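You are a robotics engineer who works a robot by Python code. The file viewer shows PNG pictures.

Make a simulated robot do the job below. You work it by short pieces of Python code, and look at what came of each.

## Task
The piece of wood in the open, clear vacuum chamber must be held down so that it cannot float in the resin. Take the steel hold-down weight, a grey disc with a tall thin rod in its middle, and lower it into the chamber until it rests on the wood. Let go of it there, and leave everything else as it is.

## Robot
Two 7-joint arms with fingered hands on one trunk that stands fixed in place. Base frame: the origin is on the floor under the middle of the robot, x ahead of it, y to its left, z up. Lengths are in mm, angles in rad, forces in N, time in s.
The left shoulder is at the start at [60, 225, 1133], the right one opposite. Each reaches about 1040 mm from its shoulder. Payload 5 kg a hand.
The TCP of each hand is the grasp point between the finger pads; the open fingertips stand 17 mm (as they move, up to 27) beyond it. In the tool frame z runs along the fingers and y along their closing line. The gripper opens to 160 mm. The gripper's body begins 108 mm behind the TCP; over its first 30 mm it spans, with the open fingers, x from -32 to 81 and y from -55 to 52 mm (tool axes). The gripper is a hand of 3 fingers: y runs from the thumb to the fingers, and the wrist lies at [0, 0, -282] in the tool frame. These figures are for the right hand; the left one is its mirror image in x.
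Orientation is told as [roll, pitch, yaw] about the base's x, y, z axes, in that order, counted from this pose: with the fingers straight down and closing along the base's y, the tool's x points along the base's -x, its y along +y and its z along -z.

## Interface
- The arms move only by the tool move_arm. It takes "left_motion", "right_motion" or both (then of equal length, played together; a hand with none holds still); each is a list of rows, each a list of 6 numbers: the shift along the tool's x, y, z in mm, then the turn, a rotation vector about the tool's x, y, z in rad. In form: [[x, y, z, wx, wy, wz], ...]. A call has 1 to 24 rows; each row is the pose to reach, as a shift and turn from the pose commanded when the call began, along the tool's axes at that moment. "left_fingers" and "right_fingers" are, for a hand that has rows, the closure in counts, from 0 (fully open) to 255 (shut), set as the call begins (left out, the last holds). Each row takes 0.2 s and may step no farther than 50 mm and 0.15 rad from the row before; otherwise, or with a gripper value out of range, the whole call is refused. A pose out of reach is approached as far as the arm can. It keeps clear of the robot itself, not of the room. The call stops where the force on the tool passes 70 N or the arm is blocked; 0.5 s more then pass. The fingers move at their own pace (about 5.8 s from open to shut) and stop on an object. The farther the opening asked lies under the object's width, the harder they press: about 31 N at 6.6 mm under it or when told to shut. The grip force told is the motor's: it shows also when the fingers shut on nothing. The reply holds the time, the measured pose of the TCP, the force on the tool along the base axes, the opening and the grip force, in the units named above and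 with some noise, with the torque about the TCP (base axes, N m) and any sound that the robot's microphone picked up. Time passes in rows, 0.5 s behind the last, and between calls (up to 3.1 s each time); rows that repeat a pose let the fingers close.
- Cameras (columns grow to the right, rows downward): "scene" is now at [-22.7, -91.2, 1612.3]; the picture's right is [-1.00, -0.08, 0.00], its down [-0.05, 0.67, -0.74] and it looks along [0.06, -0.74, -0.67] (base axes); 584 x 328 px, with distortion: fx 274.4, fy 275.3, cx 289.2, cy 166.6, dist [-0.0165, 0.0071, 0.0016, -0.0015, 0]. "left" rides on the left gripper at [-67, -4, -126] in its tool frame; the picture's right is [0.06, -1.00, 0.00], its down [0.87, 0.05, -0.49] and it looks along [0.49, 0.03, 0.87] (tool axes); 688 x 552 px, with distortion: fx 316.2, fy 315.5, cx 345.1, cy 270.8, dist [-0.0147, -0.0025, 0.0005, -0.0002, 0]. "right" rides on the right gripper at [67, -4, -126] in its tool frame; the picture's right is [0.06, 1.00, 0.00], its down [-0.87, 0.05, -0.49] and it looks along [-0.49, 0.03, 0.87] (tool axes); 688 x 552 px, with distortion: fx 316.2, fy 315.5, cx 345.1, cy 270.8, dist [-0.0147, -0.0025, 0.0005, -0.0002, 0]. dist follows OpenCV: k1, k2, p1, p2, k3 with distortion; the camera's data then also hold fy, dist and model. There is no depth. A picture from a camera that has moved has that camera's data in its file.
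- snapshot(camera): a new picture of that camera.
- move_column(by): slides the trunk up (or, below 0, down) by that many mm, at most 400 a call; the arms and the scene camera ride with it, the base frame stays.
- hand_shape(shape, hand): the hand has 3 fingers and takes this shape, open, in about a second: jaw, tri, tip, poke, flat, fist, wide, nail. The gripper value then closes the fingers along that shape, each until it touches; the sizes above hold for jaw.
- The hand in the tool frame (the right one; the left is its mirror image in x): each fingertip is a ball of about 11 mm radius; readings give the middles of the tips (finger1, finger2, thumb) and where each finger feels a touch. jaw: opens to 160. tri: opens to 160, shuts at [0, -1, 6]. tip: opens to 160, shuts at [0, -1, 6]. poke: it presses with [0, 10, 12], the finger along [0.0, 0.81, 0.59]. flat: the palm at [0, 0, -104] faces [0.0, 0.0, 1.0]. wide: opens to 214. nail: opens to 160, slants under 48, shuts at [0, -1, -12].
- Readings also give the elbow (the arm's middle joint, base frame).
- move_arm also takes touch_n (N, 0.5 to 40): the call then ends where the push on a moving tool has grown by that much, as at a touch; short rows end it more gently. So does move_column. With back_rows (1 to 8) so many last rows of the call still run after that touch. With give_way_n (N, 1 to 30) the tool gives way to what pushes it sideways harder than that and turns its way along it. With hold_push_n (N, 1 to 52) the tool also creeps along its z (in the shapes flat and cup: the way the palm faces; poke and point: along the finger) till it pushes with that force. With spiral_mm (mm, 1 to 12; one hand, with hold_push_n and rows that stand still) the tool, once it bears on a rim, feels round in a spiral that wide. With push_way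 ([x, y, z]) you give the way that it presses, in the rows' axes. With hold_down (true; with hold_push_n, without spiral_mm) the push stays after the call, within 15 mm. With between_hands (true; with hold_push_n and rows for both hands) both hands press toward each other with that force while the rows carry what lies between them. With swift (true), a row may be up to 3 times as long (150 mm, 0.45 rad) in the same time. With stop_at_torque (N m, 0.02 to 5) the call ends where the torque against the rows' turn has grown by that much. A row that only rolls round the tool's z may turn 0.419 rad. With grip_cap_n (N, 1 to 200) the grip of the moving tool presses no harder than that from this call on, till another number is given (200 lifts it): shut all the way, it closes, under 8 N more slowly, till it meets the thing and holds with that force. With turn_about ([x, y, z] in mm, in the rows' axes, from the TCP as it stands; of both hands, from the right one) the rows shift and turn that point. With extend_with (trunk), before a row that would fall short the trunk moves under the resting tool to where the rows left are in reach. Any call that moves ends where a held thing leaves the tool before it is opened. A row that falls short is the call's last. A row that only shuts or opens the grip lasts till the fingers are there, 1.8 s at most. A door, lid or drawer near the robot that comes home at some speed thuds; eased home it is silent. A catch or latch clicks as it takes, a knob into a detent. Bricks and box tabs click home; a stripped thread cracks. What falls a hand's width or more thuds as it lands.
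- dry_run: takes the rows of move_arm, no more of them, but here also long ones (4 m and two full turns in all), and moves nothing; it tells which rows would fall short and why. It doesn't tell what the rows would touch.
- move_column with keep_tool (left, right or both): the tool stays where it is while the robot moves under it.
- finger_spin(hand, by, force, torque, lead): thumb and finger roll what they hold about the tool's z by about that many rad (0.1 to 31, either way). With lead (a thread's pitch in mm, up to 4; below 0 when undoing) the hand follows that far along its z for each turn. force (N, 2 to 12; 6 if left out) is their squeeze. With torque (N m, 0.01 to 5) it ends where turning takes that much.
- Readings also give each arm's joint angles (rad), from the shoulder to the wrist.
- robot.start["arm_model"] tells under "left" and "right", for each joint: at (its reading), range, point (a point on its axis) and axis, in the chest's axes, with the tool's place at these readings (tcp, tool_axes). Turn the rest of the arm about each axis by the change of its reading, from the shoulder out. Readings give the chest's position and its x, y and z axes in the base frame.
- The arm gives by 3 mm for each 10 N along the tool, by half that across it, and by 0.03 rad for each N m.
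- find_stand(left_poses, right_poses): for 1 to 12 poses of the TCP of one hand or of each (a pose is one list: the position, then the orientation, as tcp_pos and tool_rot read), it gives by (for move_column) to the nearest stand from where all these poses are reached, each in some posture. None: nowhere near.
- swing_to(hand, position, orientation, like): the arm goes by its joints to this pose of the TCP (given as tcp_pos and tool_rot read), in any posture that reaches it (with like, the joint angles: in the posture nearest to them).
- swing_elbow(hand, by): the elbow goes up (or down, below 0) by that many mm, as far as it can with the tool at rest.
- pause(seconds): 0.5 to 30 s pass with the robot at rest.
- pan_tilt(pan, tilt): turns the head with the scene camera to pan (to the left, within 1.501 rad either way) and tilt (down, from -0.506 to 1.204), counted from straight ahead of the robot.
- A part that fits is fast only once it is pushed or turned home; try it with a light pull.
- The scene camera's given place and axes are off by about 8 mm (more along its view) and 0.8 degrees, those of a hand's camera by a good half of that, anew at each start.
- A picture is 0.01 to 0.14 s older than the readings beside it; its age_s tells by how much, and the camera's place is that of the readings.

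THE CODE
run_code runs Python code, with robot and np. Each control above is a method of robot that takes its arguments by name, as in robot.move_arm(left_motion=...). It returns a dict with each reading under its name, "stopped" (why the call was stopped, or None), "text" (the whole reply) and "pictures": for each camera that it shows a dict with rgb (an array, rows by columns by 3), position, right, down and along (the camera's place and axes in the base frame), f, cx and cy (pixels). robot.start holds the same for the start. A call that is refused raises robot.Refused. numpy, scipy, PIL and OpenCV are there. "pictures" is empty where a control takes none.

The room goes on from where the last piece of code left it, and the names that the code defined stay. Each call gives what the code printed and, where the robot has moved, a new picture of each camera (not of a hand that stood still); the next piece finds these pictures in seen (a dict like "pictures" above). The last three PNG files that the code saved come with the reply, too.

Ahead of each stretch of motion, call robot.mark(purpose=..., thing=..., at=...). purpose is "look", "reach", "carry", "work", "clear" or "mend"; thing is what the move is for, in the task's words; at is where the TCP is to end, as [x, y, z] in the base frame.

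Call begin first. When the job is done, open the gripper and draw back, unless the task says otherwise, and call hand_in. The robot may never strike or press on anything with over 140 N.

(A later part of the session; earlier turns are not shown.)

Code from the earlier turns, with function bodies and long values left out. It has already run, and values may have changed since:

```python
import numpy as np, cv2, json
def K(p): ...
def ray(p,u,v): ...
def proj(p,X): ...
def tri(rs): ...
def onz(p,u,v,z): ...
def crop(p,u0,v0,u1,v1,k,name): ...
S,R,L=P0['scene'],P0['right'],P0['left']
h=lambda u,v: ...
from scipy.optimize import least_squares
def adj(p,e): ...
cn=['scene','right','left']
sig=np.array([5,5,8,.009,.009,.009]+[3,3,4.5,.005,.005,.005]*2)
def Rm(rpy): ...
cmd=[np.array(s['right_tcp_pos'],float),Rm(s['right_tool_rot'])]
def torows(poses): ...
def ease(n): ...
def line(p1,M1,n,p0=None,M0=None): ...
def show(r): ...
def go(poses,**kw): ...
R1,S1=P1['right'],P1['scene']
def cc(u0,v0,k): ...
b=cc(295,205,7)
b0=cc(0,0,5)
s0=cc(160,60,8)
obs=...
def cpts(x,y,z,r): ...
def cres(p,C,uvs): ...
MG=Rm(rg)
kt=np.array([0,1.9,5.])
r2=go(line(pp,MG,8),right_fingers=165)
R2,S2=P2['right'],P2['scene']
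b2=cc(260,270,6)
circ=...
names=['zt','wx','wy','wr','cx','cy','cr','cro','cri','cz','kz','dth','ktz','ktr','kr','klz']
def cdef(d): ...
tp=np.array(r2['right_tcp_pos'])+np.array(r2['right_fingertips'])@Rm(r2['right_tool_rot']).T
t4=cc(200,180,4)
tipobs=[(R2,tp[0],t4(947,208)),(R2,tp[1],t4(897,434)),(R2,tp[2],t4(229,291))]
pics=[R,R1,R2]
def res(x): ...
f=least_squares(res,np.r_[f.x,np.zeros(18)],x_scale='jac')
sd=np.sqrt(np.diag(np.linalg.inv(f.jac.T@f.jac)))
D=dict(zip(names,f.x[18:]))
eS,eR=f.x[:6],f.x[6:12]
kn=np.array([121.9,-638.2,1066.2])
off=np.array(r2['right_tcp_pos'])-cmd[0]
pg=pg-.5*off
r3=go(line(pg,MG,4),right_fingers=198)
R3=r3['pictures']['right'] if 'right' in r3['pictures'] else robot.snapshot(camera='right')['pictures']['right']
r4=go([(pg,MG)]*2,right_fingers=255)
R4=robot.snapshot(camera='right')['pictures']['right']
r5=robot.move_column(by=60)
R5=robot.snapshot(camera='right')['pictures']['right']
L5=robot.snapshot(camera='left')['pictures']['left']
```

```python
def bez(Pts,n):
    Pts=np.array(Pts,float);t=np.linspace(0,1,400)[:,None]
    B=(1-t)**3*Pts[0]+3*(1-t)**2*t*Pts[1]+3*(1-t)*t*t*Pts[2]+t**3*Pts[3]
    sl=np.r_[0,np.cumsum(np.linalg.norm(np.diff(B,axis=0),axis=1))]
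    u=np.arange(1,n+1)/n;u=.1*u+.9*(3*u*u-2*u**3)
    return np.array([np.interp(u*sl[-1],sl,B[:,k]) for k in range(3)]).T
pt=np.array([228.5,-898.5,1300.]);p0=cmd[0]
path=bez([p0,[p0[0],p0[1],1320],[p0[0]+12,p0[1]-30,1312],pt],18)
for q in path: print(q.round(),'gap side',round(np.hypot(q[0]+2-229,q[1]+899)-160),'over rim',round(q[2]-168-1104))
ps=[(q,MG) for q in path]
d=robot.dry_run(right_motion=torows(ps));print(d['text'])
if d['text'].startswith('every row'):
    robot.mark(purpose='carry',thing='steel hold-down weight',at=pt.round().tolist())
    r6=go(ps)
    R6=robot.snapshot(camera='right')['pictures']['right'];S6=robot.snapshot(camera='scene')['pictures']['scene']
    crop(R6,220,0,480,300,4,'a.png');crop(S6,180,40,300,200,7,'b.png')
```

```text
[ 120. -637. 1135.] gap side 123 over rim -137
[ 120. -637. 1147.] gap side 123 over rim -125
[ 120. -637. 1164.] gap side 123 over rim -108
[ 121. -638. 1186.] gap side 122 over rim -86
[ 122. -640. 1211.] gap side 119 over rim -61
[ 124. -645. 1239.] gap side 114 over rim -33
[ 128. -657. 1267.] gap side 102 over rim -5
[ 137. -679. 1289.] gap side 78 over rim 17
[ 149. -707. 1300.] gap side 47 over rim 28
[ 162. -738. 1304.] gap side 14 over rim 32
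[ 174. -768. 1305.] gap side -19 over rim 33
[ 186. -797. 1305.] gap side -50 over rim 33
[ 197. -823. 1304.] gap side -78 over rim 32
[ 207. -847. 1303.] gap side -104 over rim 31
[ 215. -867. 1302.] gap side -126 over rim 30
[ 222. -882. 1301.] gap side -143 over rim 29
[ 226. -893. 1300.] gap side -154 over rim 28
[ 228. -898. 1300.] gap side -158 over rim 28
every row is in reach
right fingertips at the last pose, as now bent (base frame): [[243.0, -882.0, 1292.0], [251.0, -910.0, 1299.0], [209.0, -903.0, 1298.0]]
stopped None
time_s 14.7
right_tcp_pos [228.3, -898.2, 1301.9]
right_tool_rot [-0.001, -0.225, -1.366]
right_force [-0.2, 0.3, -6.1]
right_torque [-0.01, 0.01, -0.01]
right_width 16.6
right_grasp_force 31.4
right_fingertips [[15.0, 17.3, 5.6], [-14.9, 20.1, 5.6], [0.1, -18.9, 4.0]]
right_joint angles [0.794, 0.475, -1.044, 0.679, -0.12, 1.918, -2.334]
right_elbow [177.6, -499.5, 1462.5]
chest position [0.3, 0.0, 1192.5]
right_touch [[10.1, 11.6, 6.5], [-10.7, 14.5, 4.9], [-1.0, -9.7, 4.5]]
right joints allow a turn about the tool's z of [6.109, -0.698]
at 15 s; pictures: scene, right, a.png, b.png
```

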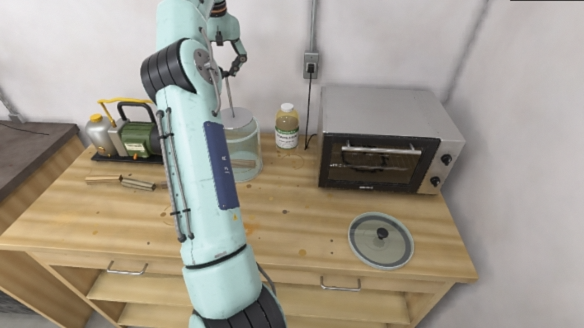

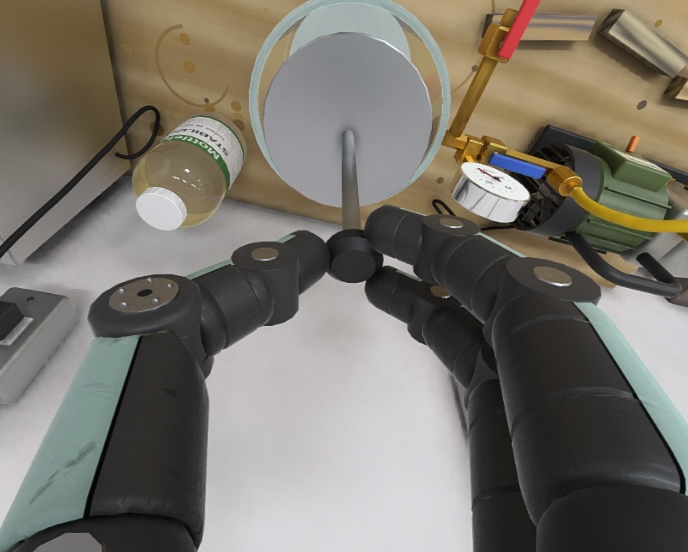

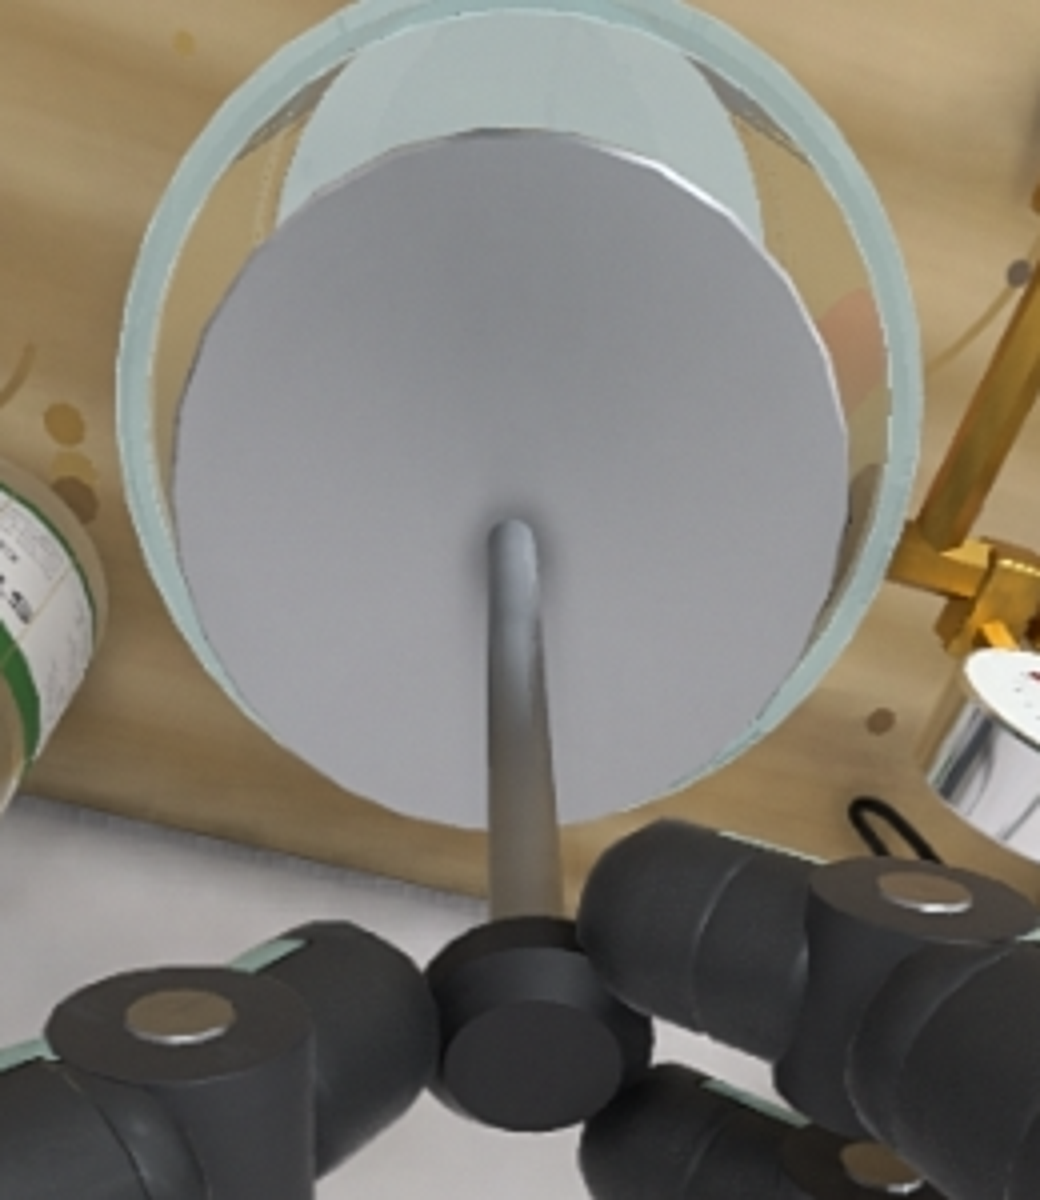

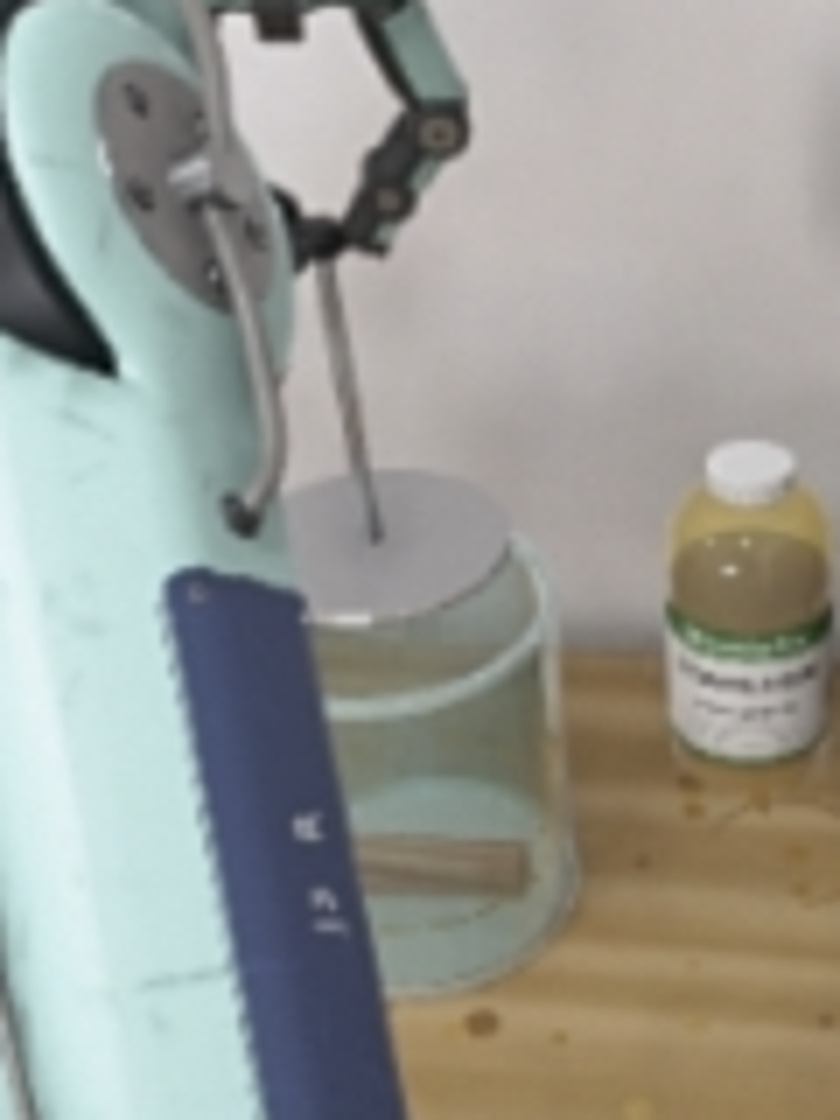

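```python
a6=cc(220,0,4);Ra=adj(R6,eR)
def fitc(p,uvs,r,x0):
    g=least_squares(lambda x:cres(p,(*x,r),uvs),x0);return g.x.round(1),round(np.abs(g.fun).max(),2)
print('disc',fitc(Ra,[a6(*q) for q in [(510,134),(330,190),(215,325),(174,490),(205,640),(290,752),(400,812),(470,827),(620,812),(740,735),(825,600),(848,460),(790,290),(660,173)]],D['wr'],[229,-900,1140]))
print('rim in',fitc(Ra,[a6(*q) for q in [(520,11),(357,52),(235,162),(170,285),(153,400),(165,500),(690,56),(812,165),(872,290),(889,400),(875,510)]],D['cri'],[229,-900,1104]))
print('rim out',fitc(Ra,[a6(*q) for q in [(355,0),(230,95),(150,225),(117,400),(140,555),(210,680),(690,0),(810,95),(890,230),(923,400),(895,560),(830,672),(750,750)]],D['cro'],[229,-900,1104]))
for p,ff,qs in ((R1,b,[(248,378),(270,325),(722,410),(690,465)]),(R2,b2,[(410,362),(432,305),(918,385),(880,441)])):
    print([onz(adj(p,eR),*ff(*q),935) for q in qs])
print([tri([ray(adj(R1,eR),*b(*u)),ray(adj(R2,eR),*b2(*v)),ray(adj(R,eR),*b0(*w))]) for u,v,w in [((718,343),(906,315),(165,393)),((722,410),(918,385),(100,392)),((690,465),(880,441),(20,388))]])
```

```text
disc (array([ 228.6, -901.2, 1137.9]), np.float64(1.12))
rim in (array([ 229.8, -897.8, 1104.6]), np.float64(0.47))
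rim out (array([ 230.1, -900.3, 1101.6]), np.float64(0.83))
[array([ 165. , -909.3,  935. ]), array([ 165.8, -887.3,  935. ]), array([ 288.9, -886.1,  935. ]), array([ 289.6, -910.6,  935. ])]
[array([ 166.5, -908. ,  935. ]), array([ 166.5, -885.2,  935. ]), array([ 287.7, -882.6,  935. ]), array([ 287.9, -907.1,  935. ])]
[(array([ 293.1, -892.7,  905. ]), [0.3, 0.3, 0.5]), (array([ 293.3, -894.2,  926.9]), [0.6, 1.1, 0.5]), (array([ 293. , -917.7,  928.1]), [0.6, 1.0, 0.5])]
at 15 s; pictures: none, as the robot has not moved
```

```python
g,e=tri([ray(adj(S,eS),*s0(245,308)),ray(adj(R1,eR),*h(901,769)),ray(Ra,494,180)]);print('gauge',g,e)
gl=onz(Ra,452,192,g[2]);gd=np.hypot(gl[0]-229,gl[1]+898);print(gl,gd)
if gd>95:
    pl=np.array([229.,-897.3,1120.])
    robot.mark(purpose='carry',thing='steel hold-down weight',at=[229,-897,1100])
    ps=line(pl,MG,14)
    ps=[(np.r_[cmd[0][:2]+(pl[:2]-cmd[0][:2])*min(1,(i+1)/3),p[2]],M) for i,(p,M) in enumerate(ps)]
    r7=go(ps)
    R7=robot.snapshot(camera='right')['pictures']['right'];S7=robot.snapshot(camera='scene')['pictures']['scene']
    crop(S7,180,60,300,200,7,'b.png')
```

```text
gauge [ 363.4 -900.6 1146.6] [0.6, 0.7, 0.1]
[ 333.3 -921.2 1146.6] 106.8490992006952
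stopped None
time_s 17.9
right_tcp_pos [228.9, -896.9, 1122.5]
right_tool_rot [-0.002, -0.225, -1.366]
right_force [1.0, -0.3, -6.1]
right_torque [0.02, 0.05, 0.0]
right_width 16.6
right_grasp_force 31.1
right_fingertips [[15.0, 17.3, 5.6], [-14.9, 20.1, 5.6], [0.1, -18.9, 4.0]]
right_joint angles [0.637, 0.501, -1.049, 1.232, 0.152, 1.255, -2.178]
right_elbow [210.5, -482.4, 1462.7]
chest position [0.5, -0.3, 1192.1]
right_touch [[9.1, 11.4, 7.9], [-10.9, 14.2, 4.9], [-0.8, -9.8, 5.2]]
right joints allow a turn about the tool's z of [6.283, -1.047]
at 18 s; pictures: scene, right, b.png
```

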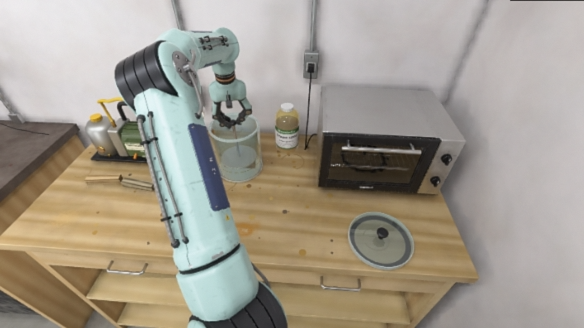

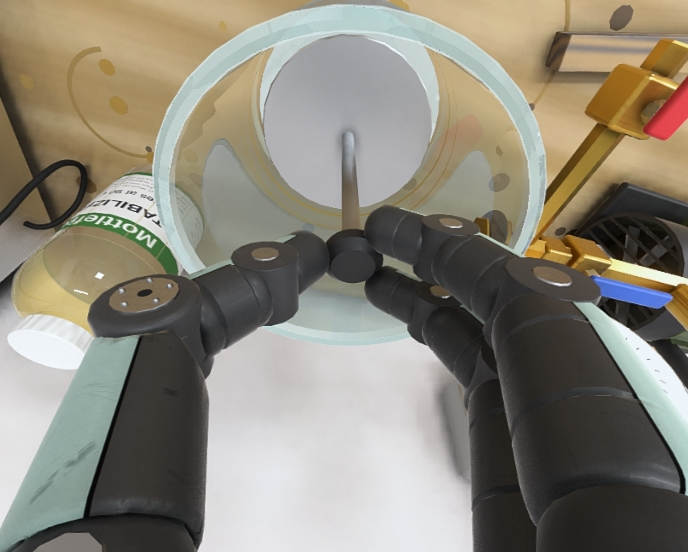

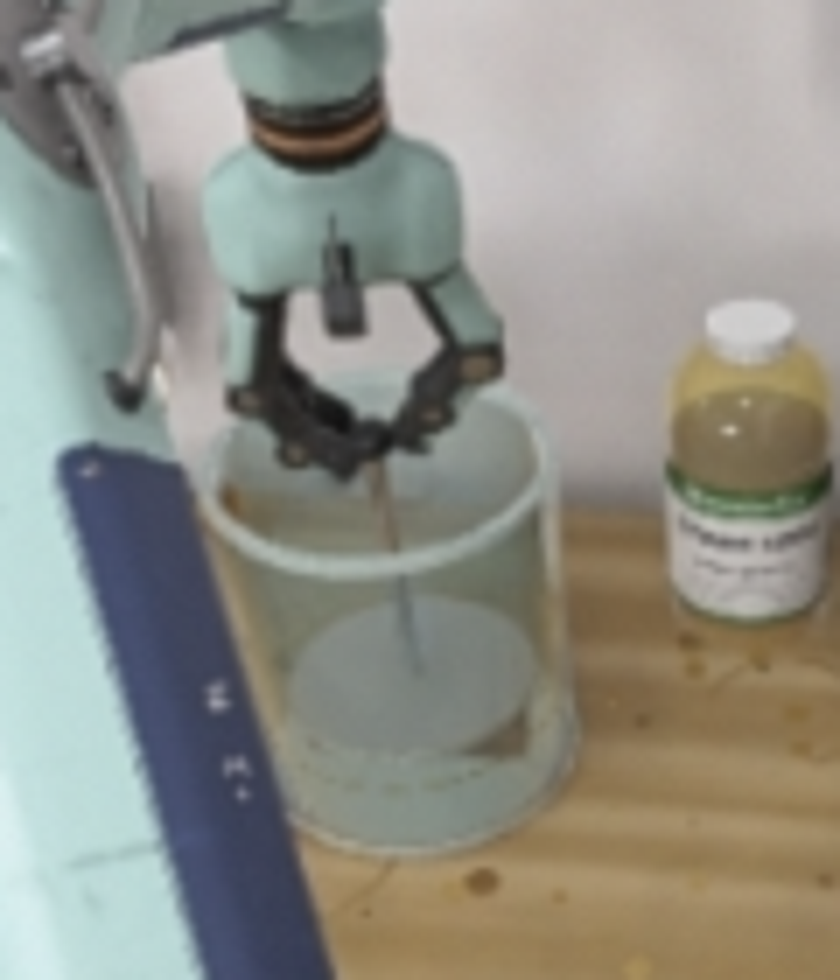

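```python
robot.mark(purpose='carry',thing='steel hold-down weight',at=[229,-897,1098])
dz=np.cumsum([4,4,3]+[2]*14)
r8=go([(cmd[0]-[0,0,z],MG) for z in dz],touch_n=5)
R8=robot.snapshot(camera='right')['pictures']['right'];S8=robot.snapshot(camera='scene')['pictures']['scene']
crop(S8,180,60,300,200,7,'b.png')
```

```text
stopped stopped in row 11 (right hand): the force on the tool changed by as much as was asked; the commanded pose now lies on the row's line, as far along as the tool got
time_s 20.6
right_tcp_pos [227.8, -896.1, 1101.1]
right_tool_rot [0.001, -0.225, -1.366]
right_force [0.9, -0.7, -3.9]
right_torque [0.04, -0.01, 0.04]
right_width 17.0
right_grasp_force 31.3
right_fingertips [[15.0, 17.3, 5.6], [-14.9, 20.1, 5.6], [0.1, -18.9, 4.0]]
right_joint angles [0.651, 0.513, -1.026, 1.265, 0.182, 1.201, -2.175]
right_elbow [209.1, -490.4, 1457.8]
chest position [0.4, 0.1, 1192.0]
right_touch [[9.1, 11.7, 6.9], [-11.7, 14.6, 5.4], [-1.0, -10.6, 6.0]]
right joints allow a turn about the tool's z of [6.283, -1.047]
stopped in row 11 (right hand) the force on the tool changed by as much as was asked; the commanded pose now lies on the row's line, as far along as the tool got
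at 21 s; pictures: scene, right, b.png
```

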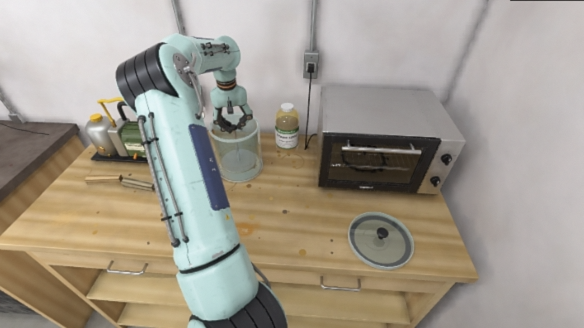

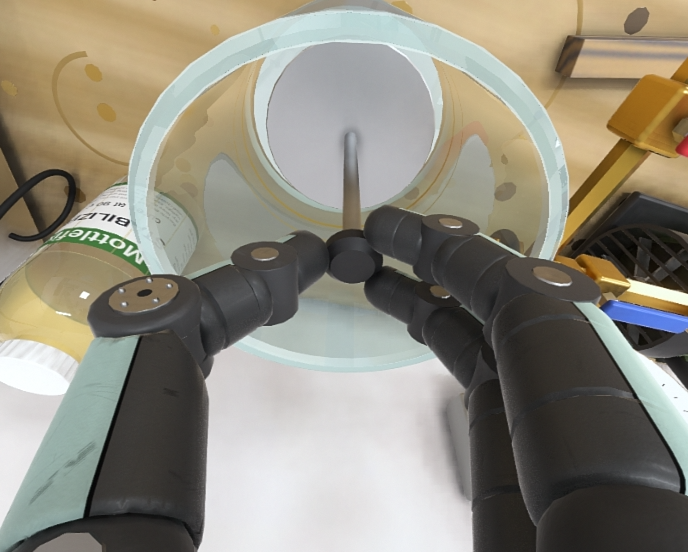

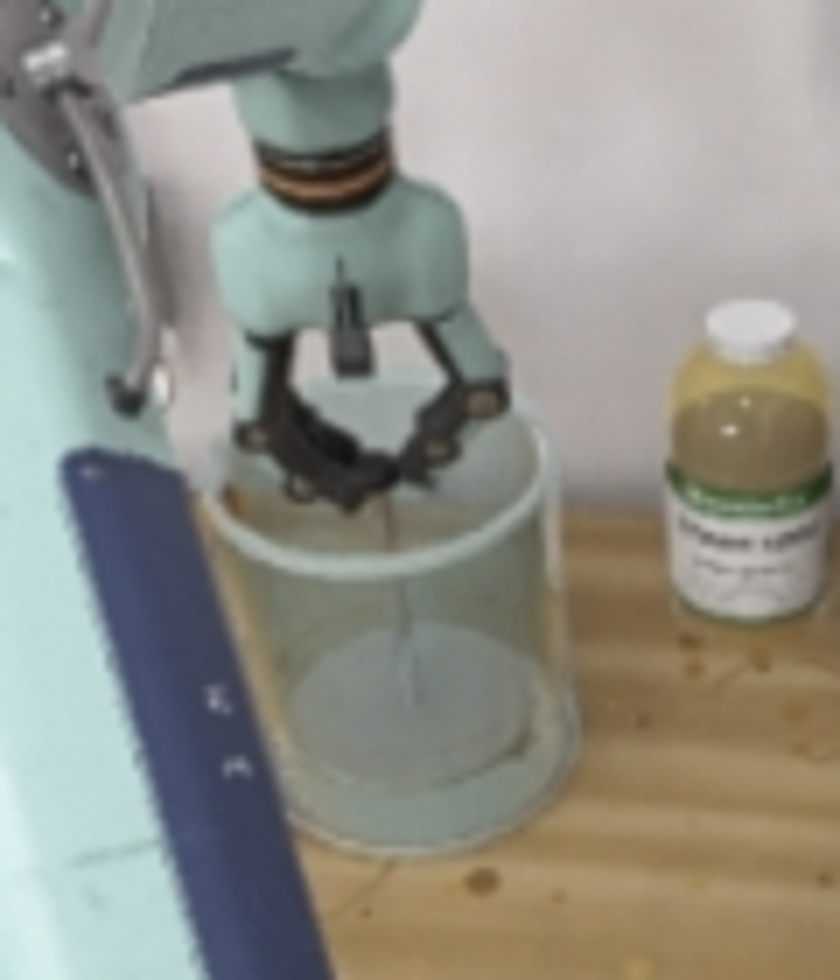

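```python
pr=cmd[0]-[0,0,1]
robot.mark(purpose='clear',thing='steel hold-down weight',at=pr.round().tolist())
r9=go([(pr,MG)]*3,right_fingers=188)
R9=robot.snapshot(camera='right')['pictures']['right']
crop(R9,230,20,490,360,3,'a.png')
```

```text
stopped None
time_s 22.1
right_tcp_pos [228.7, -896.4, 1099.4]
right_tool_rot [0.002, -0.226, -1.354]
right_force [-0.7, -0.8, -0.2]
right_torque [-0.02, 0.01, 0.01]
right_width 44.0
right_grasp_force 0.2
right_fingertips [[14.9, 32.1, 6.2], [-15.2, 32.4, 6.0], [-0.1, -33.1, 4.7]]
right_joint angles [0.656, 0.513, -1.021, 1.267, 0.183, 1.197, -2.182]
right_elbow [209.1, -490.4, 1457.8]
chest position [0.4, 0.2, 1192.1]
left_mean force [0.09, -0.06, -0.08]
right_mean force [0.24, -0.34, 0.63]
right joints allow a turn about the tool's z of [6.283, -1.047]
at 22 s; pictures: scene, right, a.png
```

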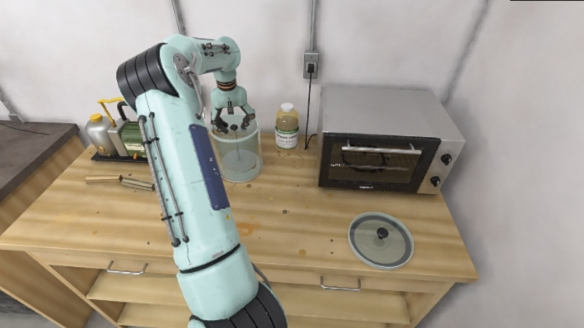

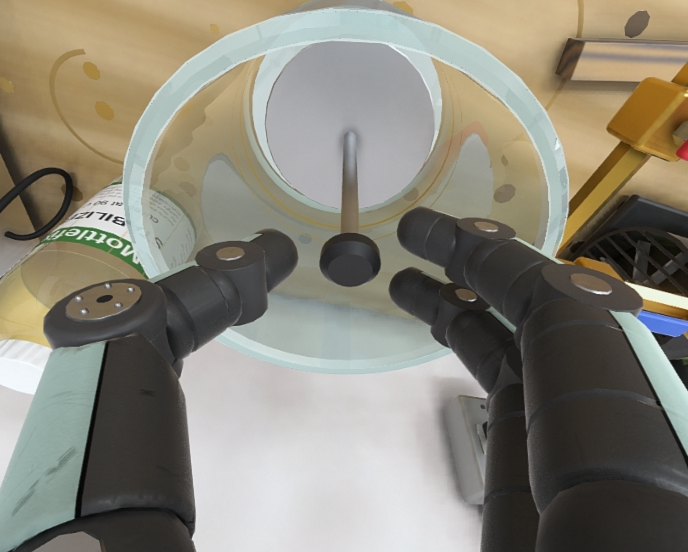

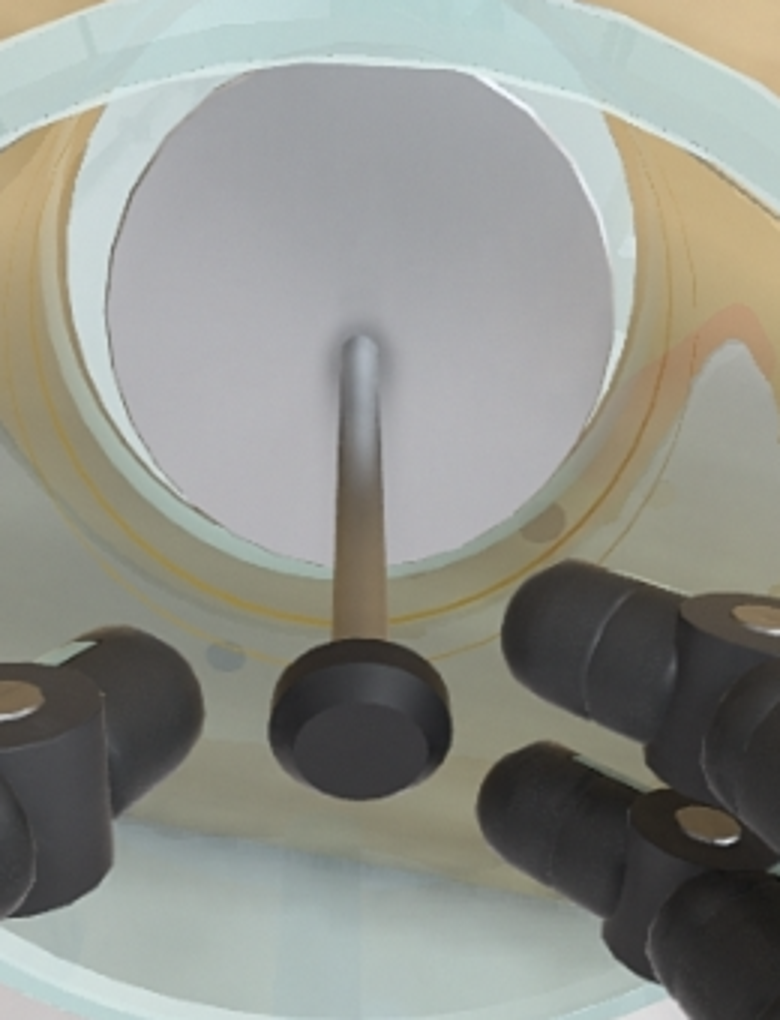

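```python
p0=cmd[0];pe=np.array([160,-620,1260.])
ps=[(q,MG) for q in bez([p0,p0+[0,0,150],[215,-840,1265],pe],14)]
d=robot.dry_run(right_motion=torows(ps));print(d['text'])
if d['text'].startswith('every row'):
    robot.mark(purpose='clear',thing='steel hold-down weight',at=pe.tolist())
    r10=go(ps,right_fingers=60)
    R10=robot.snapshot(camera='right')['pictures']['right'];S10=robot.snapshot(camera='scene')['pictures']['scene']
    crop(R10,270,190,450,410,5,'a.png');crop(S10,180,60,300,200,7,'b.png')
    print((proj(adj(R10,eR),[[231,-898,1098],[231,-898,939.5],[230,-899,1102]])-[270,190]+.5)*5)
```

```text
every row is in reach
right fingertips at the last pose, as now bent (base frame): [[187.0, -602.0, 1250.0], [194.0, -630.0, 1257.0], [127.0, -630.0, 1255.0]]
stopped None
time_s 25.5
right_tcp_pos [159.8, -620.9, 1260.9]
right_tool_rot [0.0, -0.228, -1.354]
right_force [-0.6, 0.4, -0.3]
right_torque [0.0, -0.02, 0.03]
right_width 120.3
right_grasp_force 0.0
right_fingertips [[14.4, 71.1, 5.4], [-15.0, 71.6, 6.8], [0.2, -72.7, 5.3]]
right_joint angles [0.342, -0.531, -0.424, 1.963, -1.04, 1.482, -1.342]
right_elbow [-108.5, -309.2, 1549.8]
chest position [0.3, -0.8, 1192.5]
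right joints allow a turn about the tool's z of [5.411, -1.745]
[[363.99453092 735.5742796 ]
 [372.27160413 370.3550026 ]
 [359.41819748 748.59970954]]
at 25 s; pictures: scene, right, a.png, b.png
```

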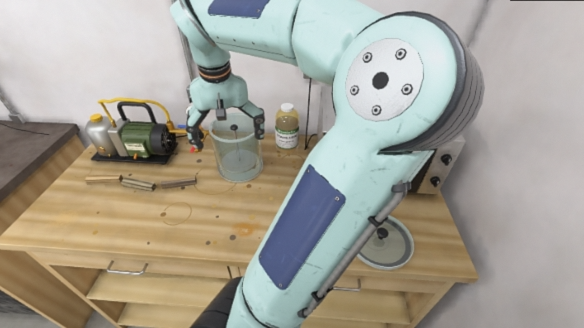

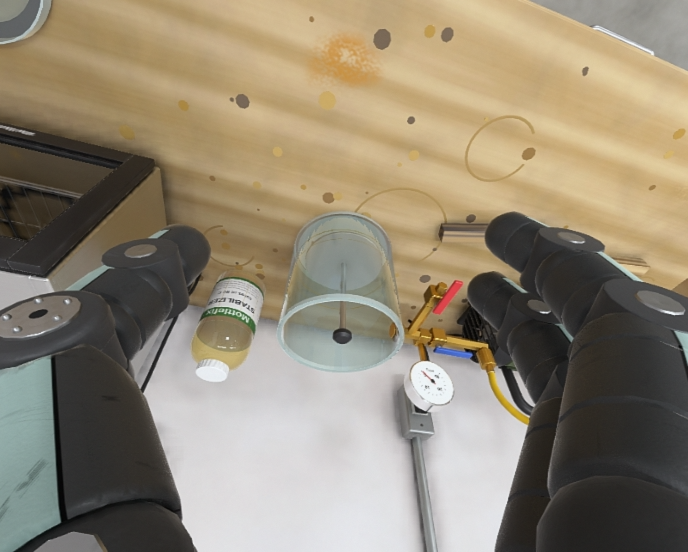

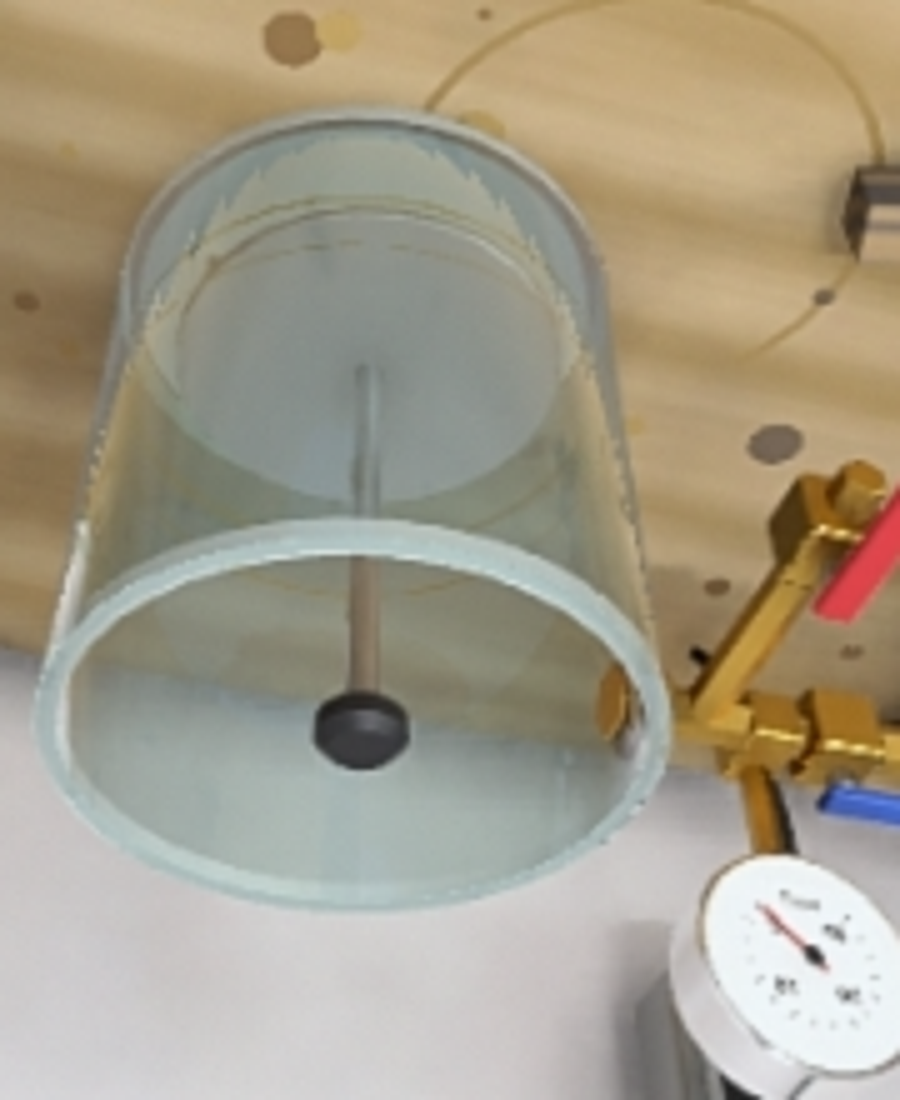

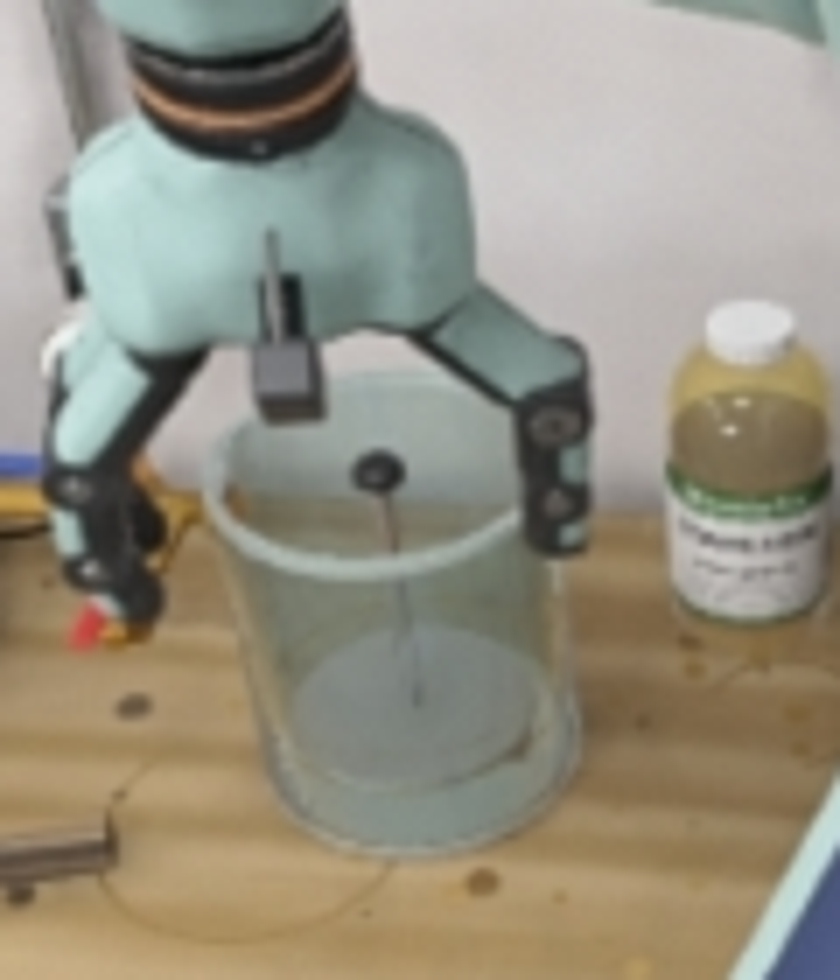

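Request:
hand_in()

```text
Handed in.
```

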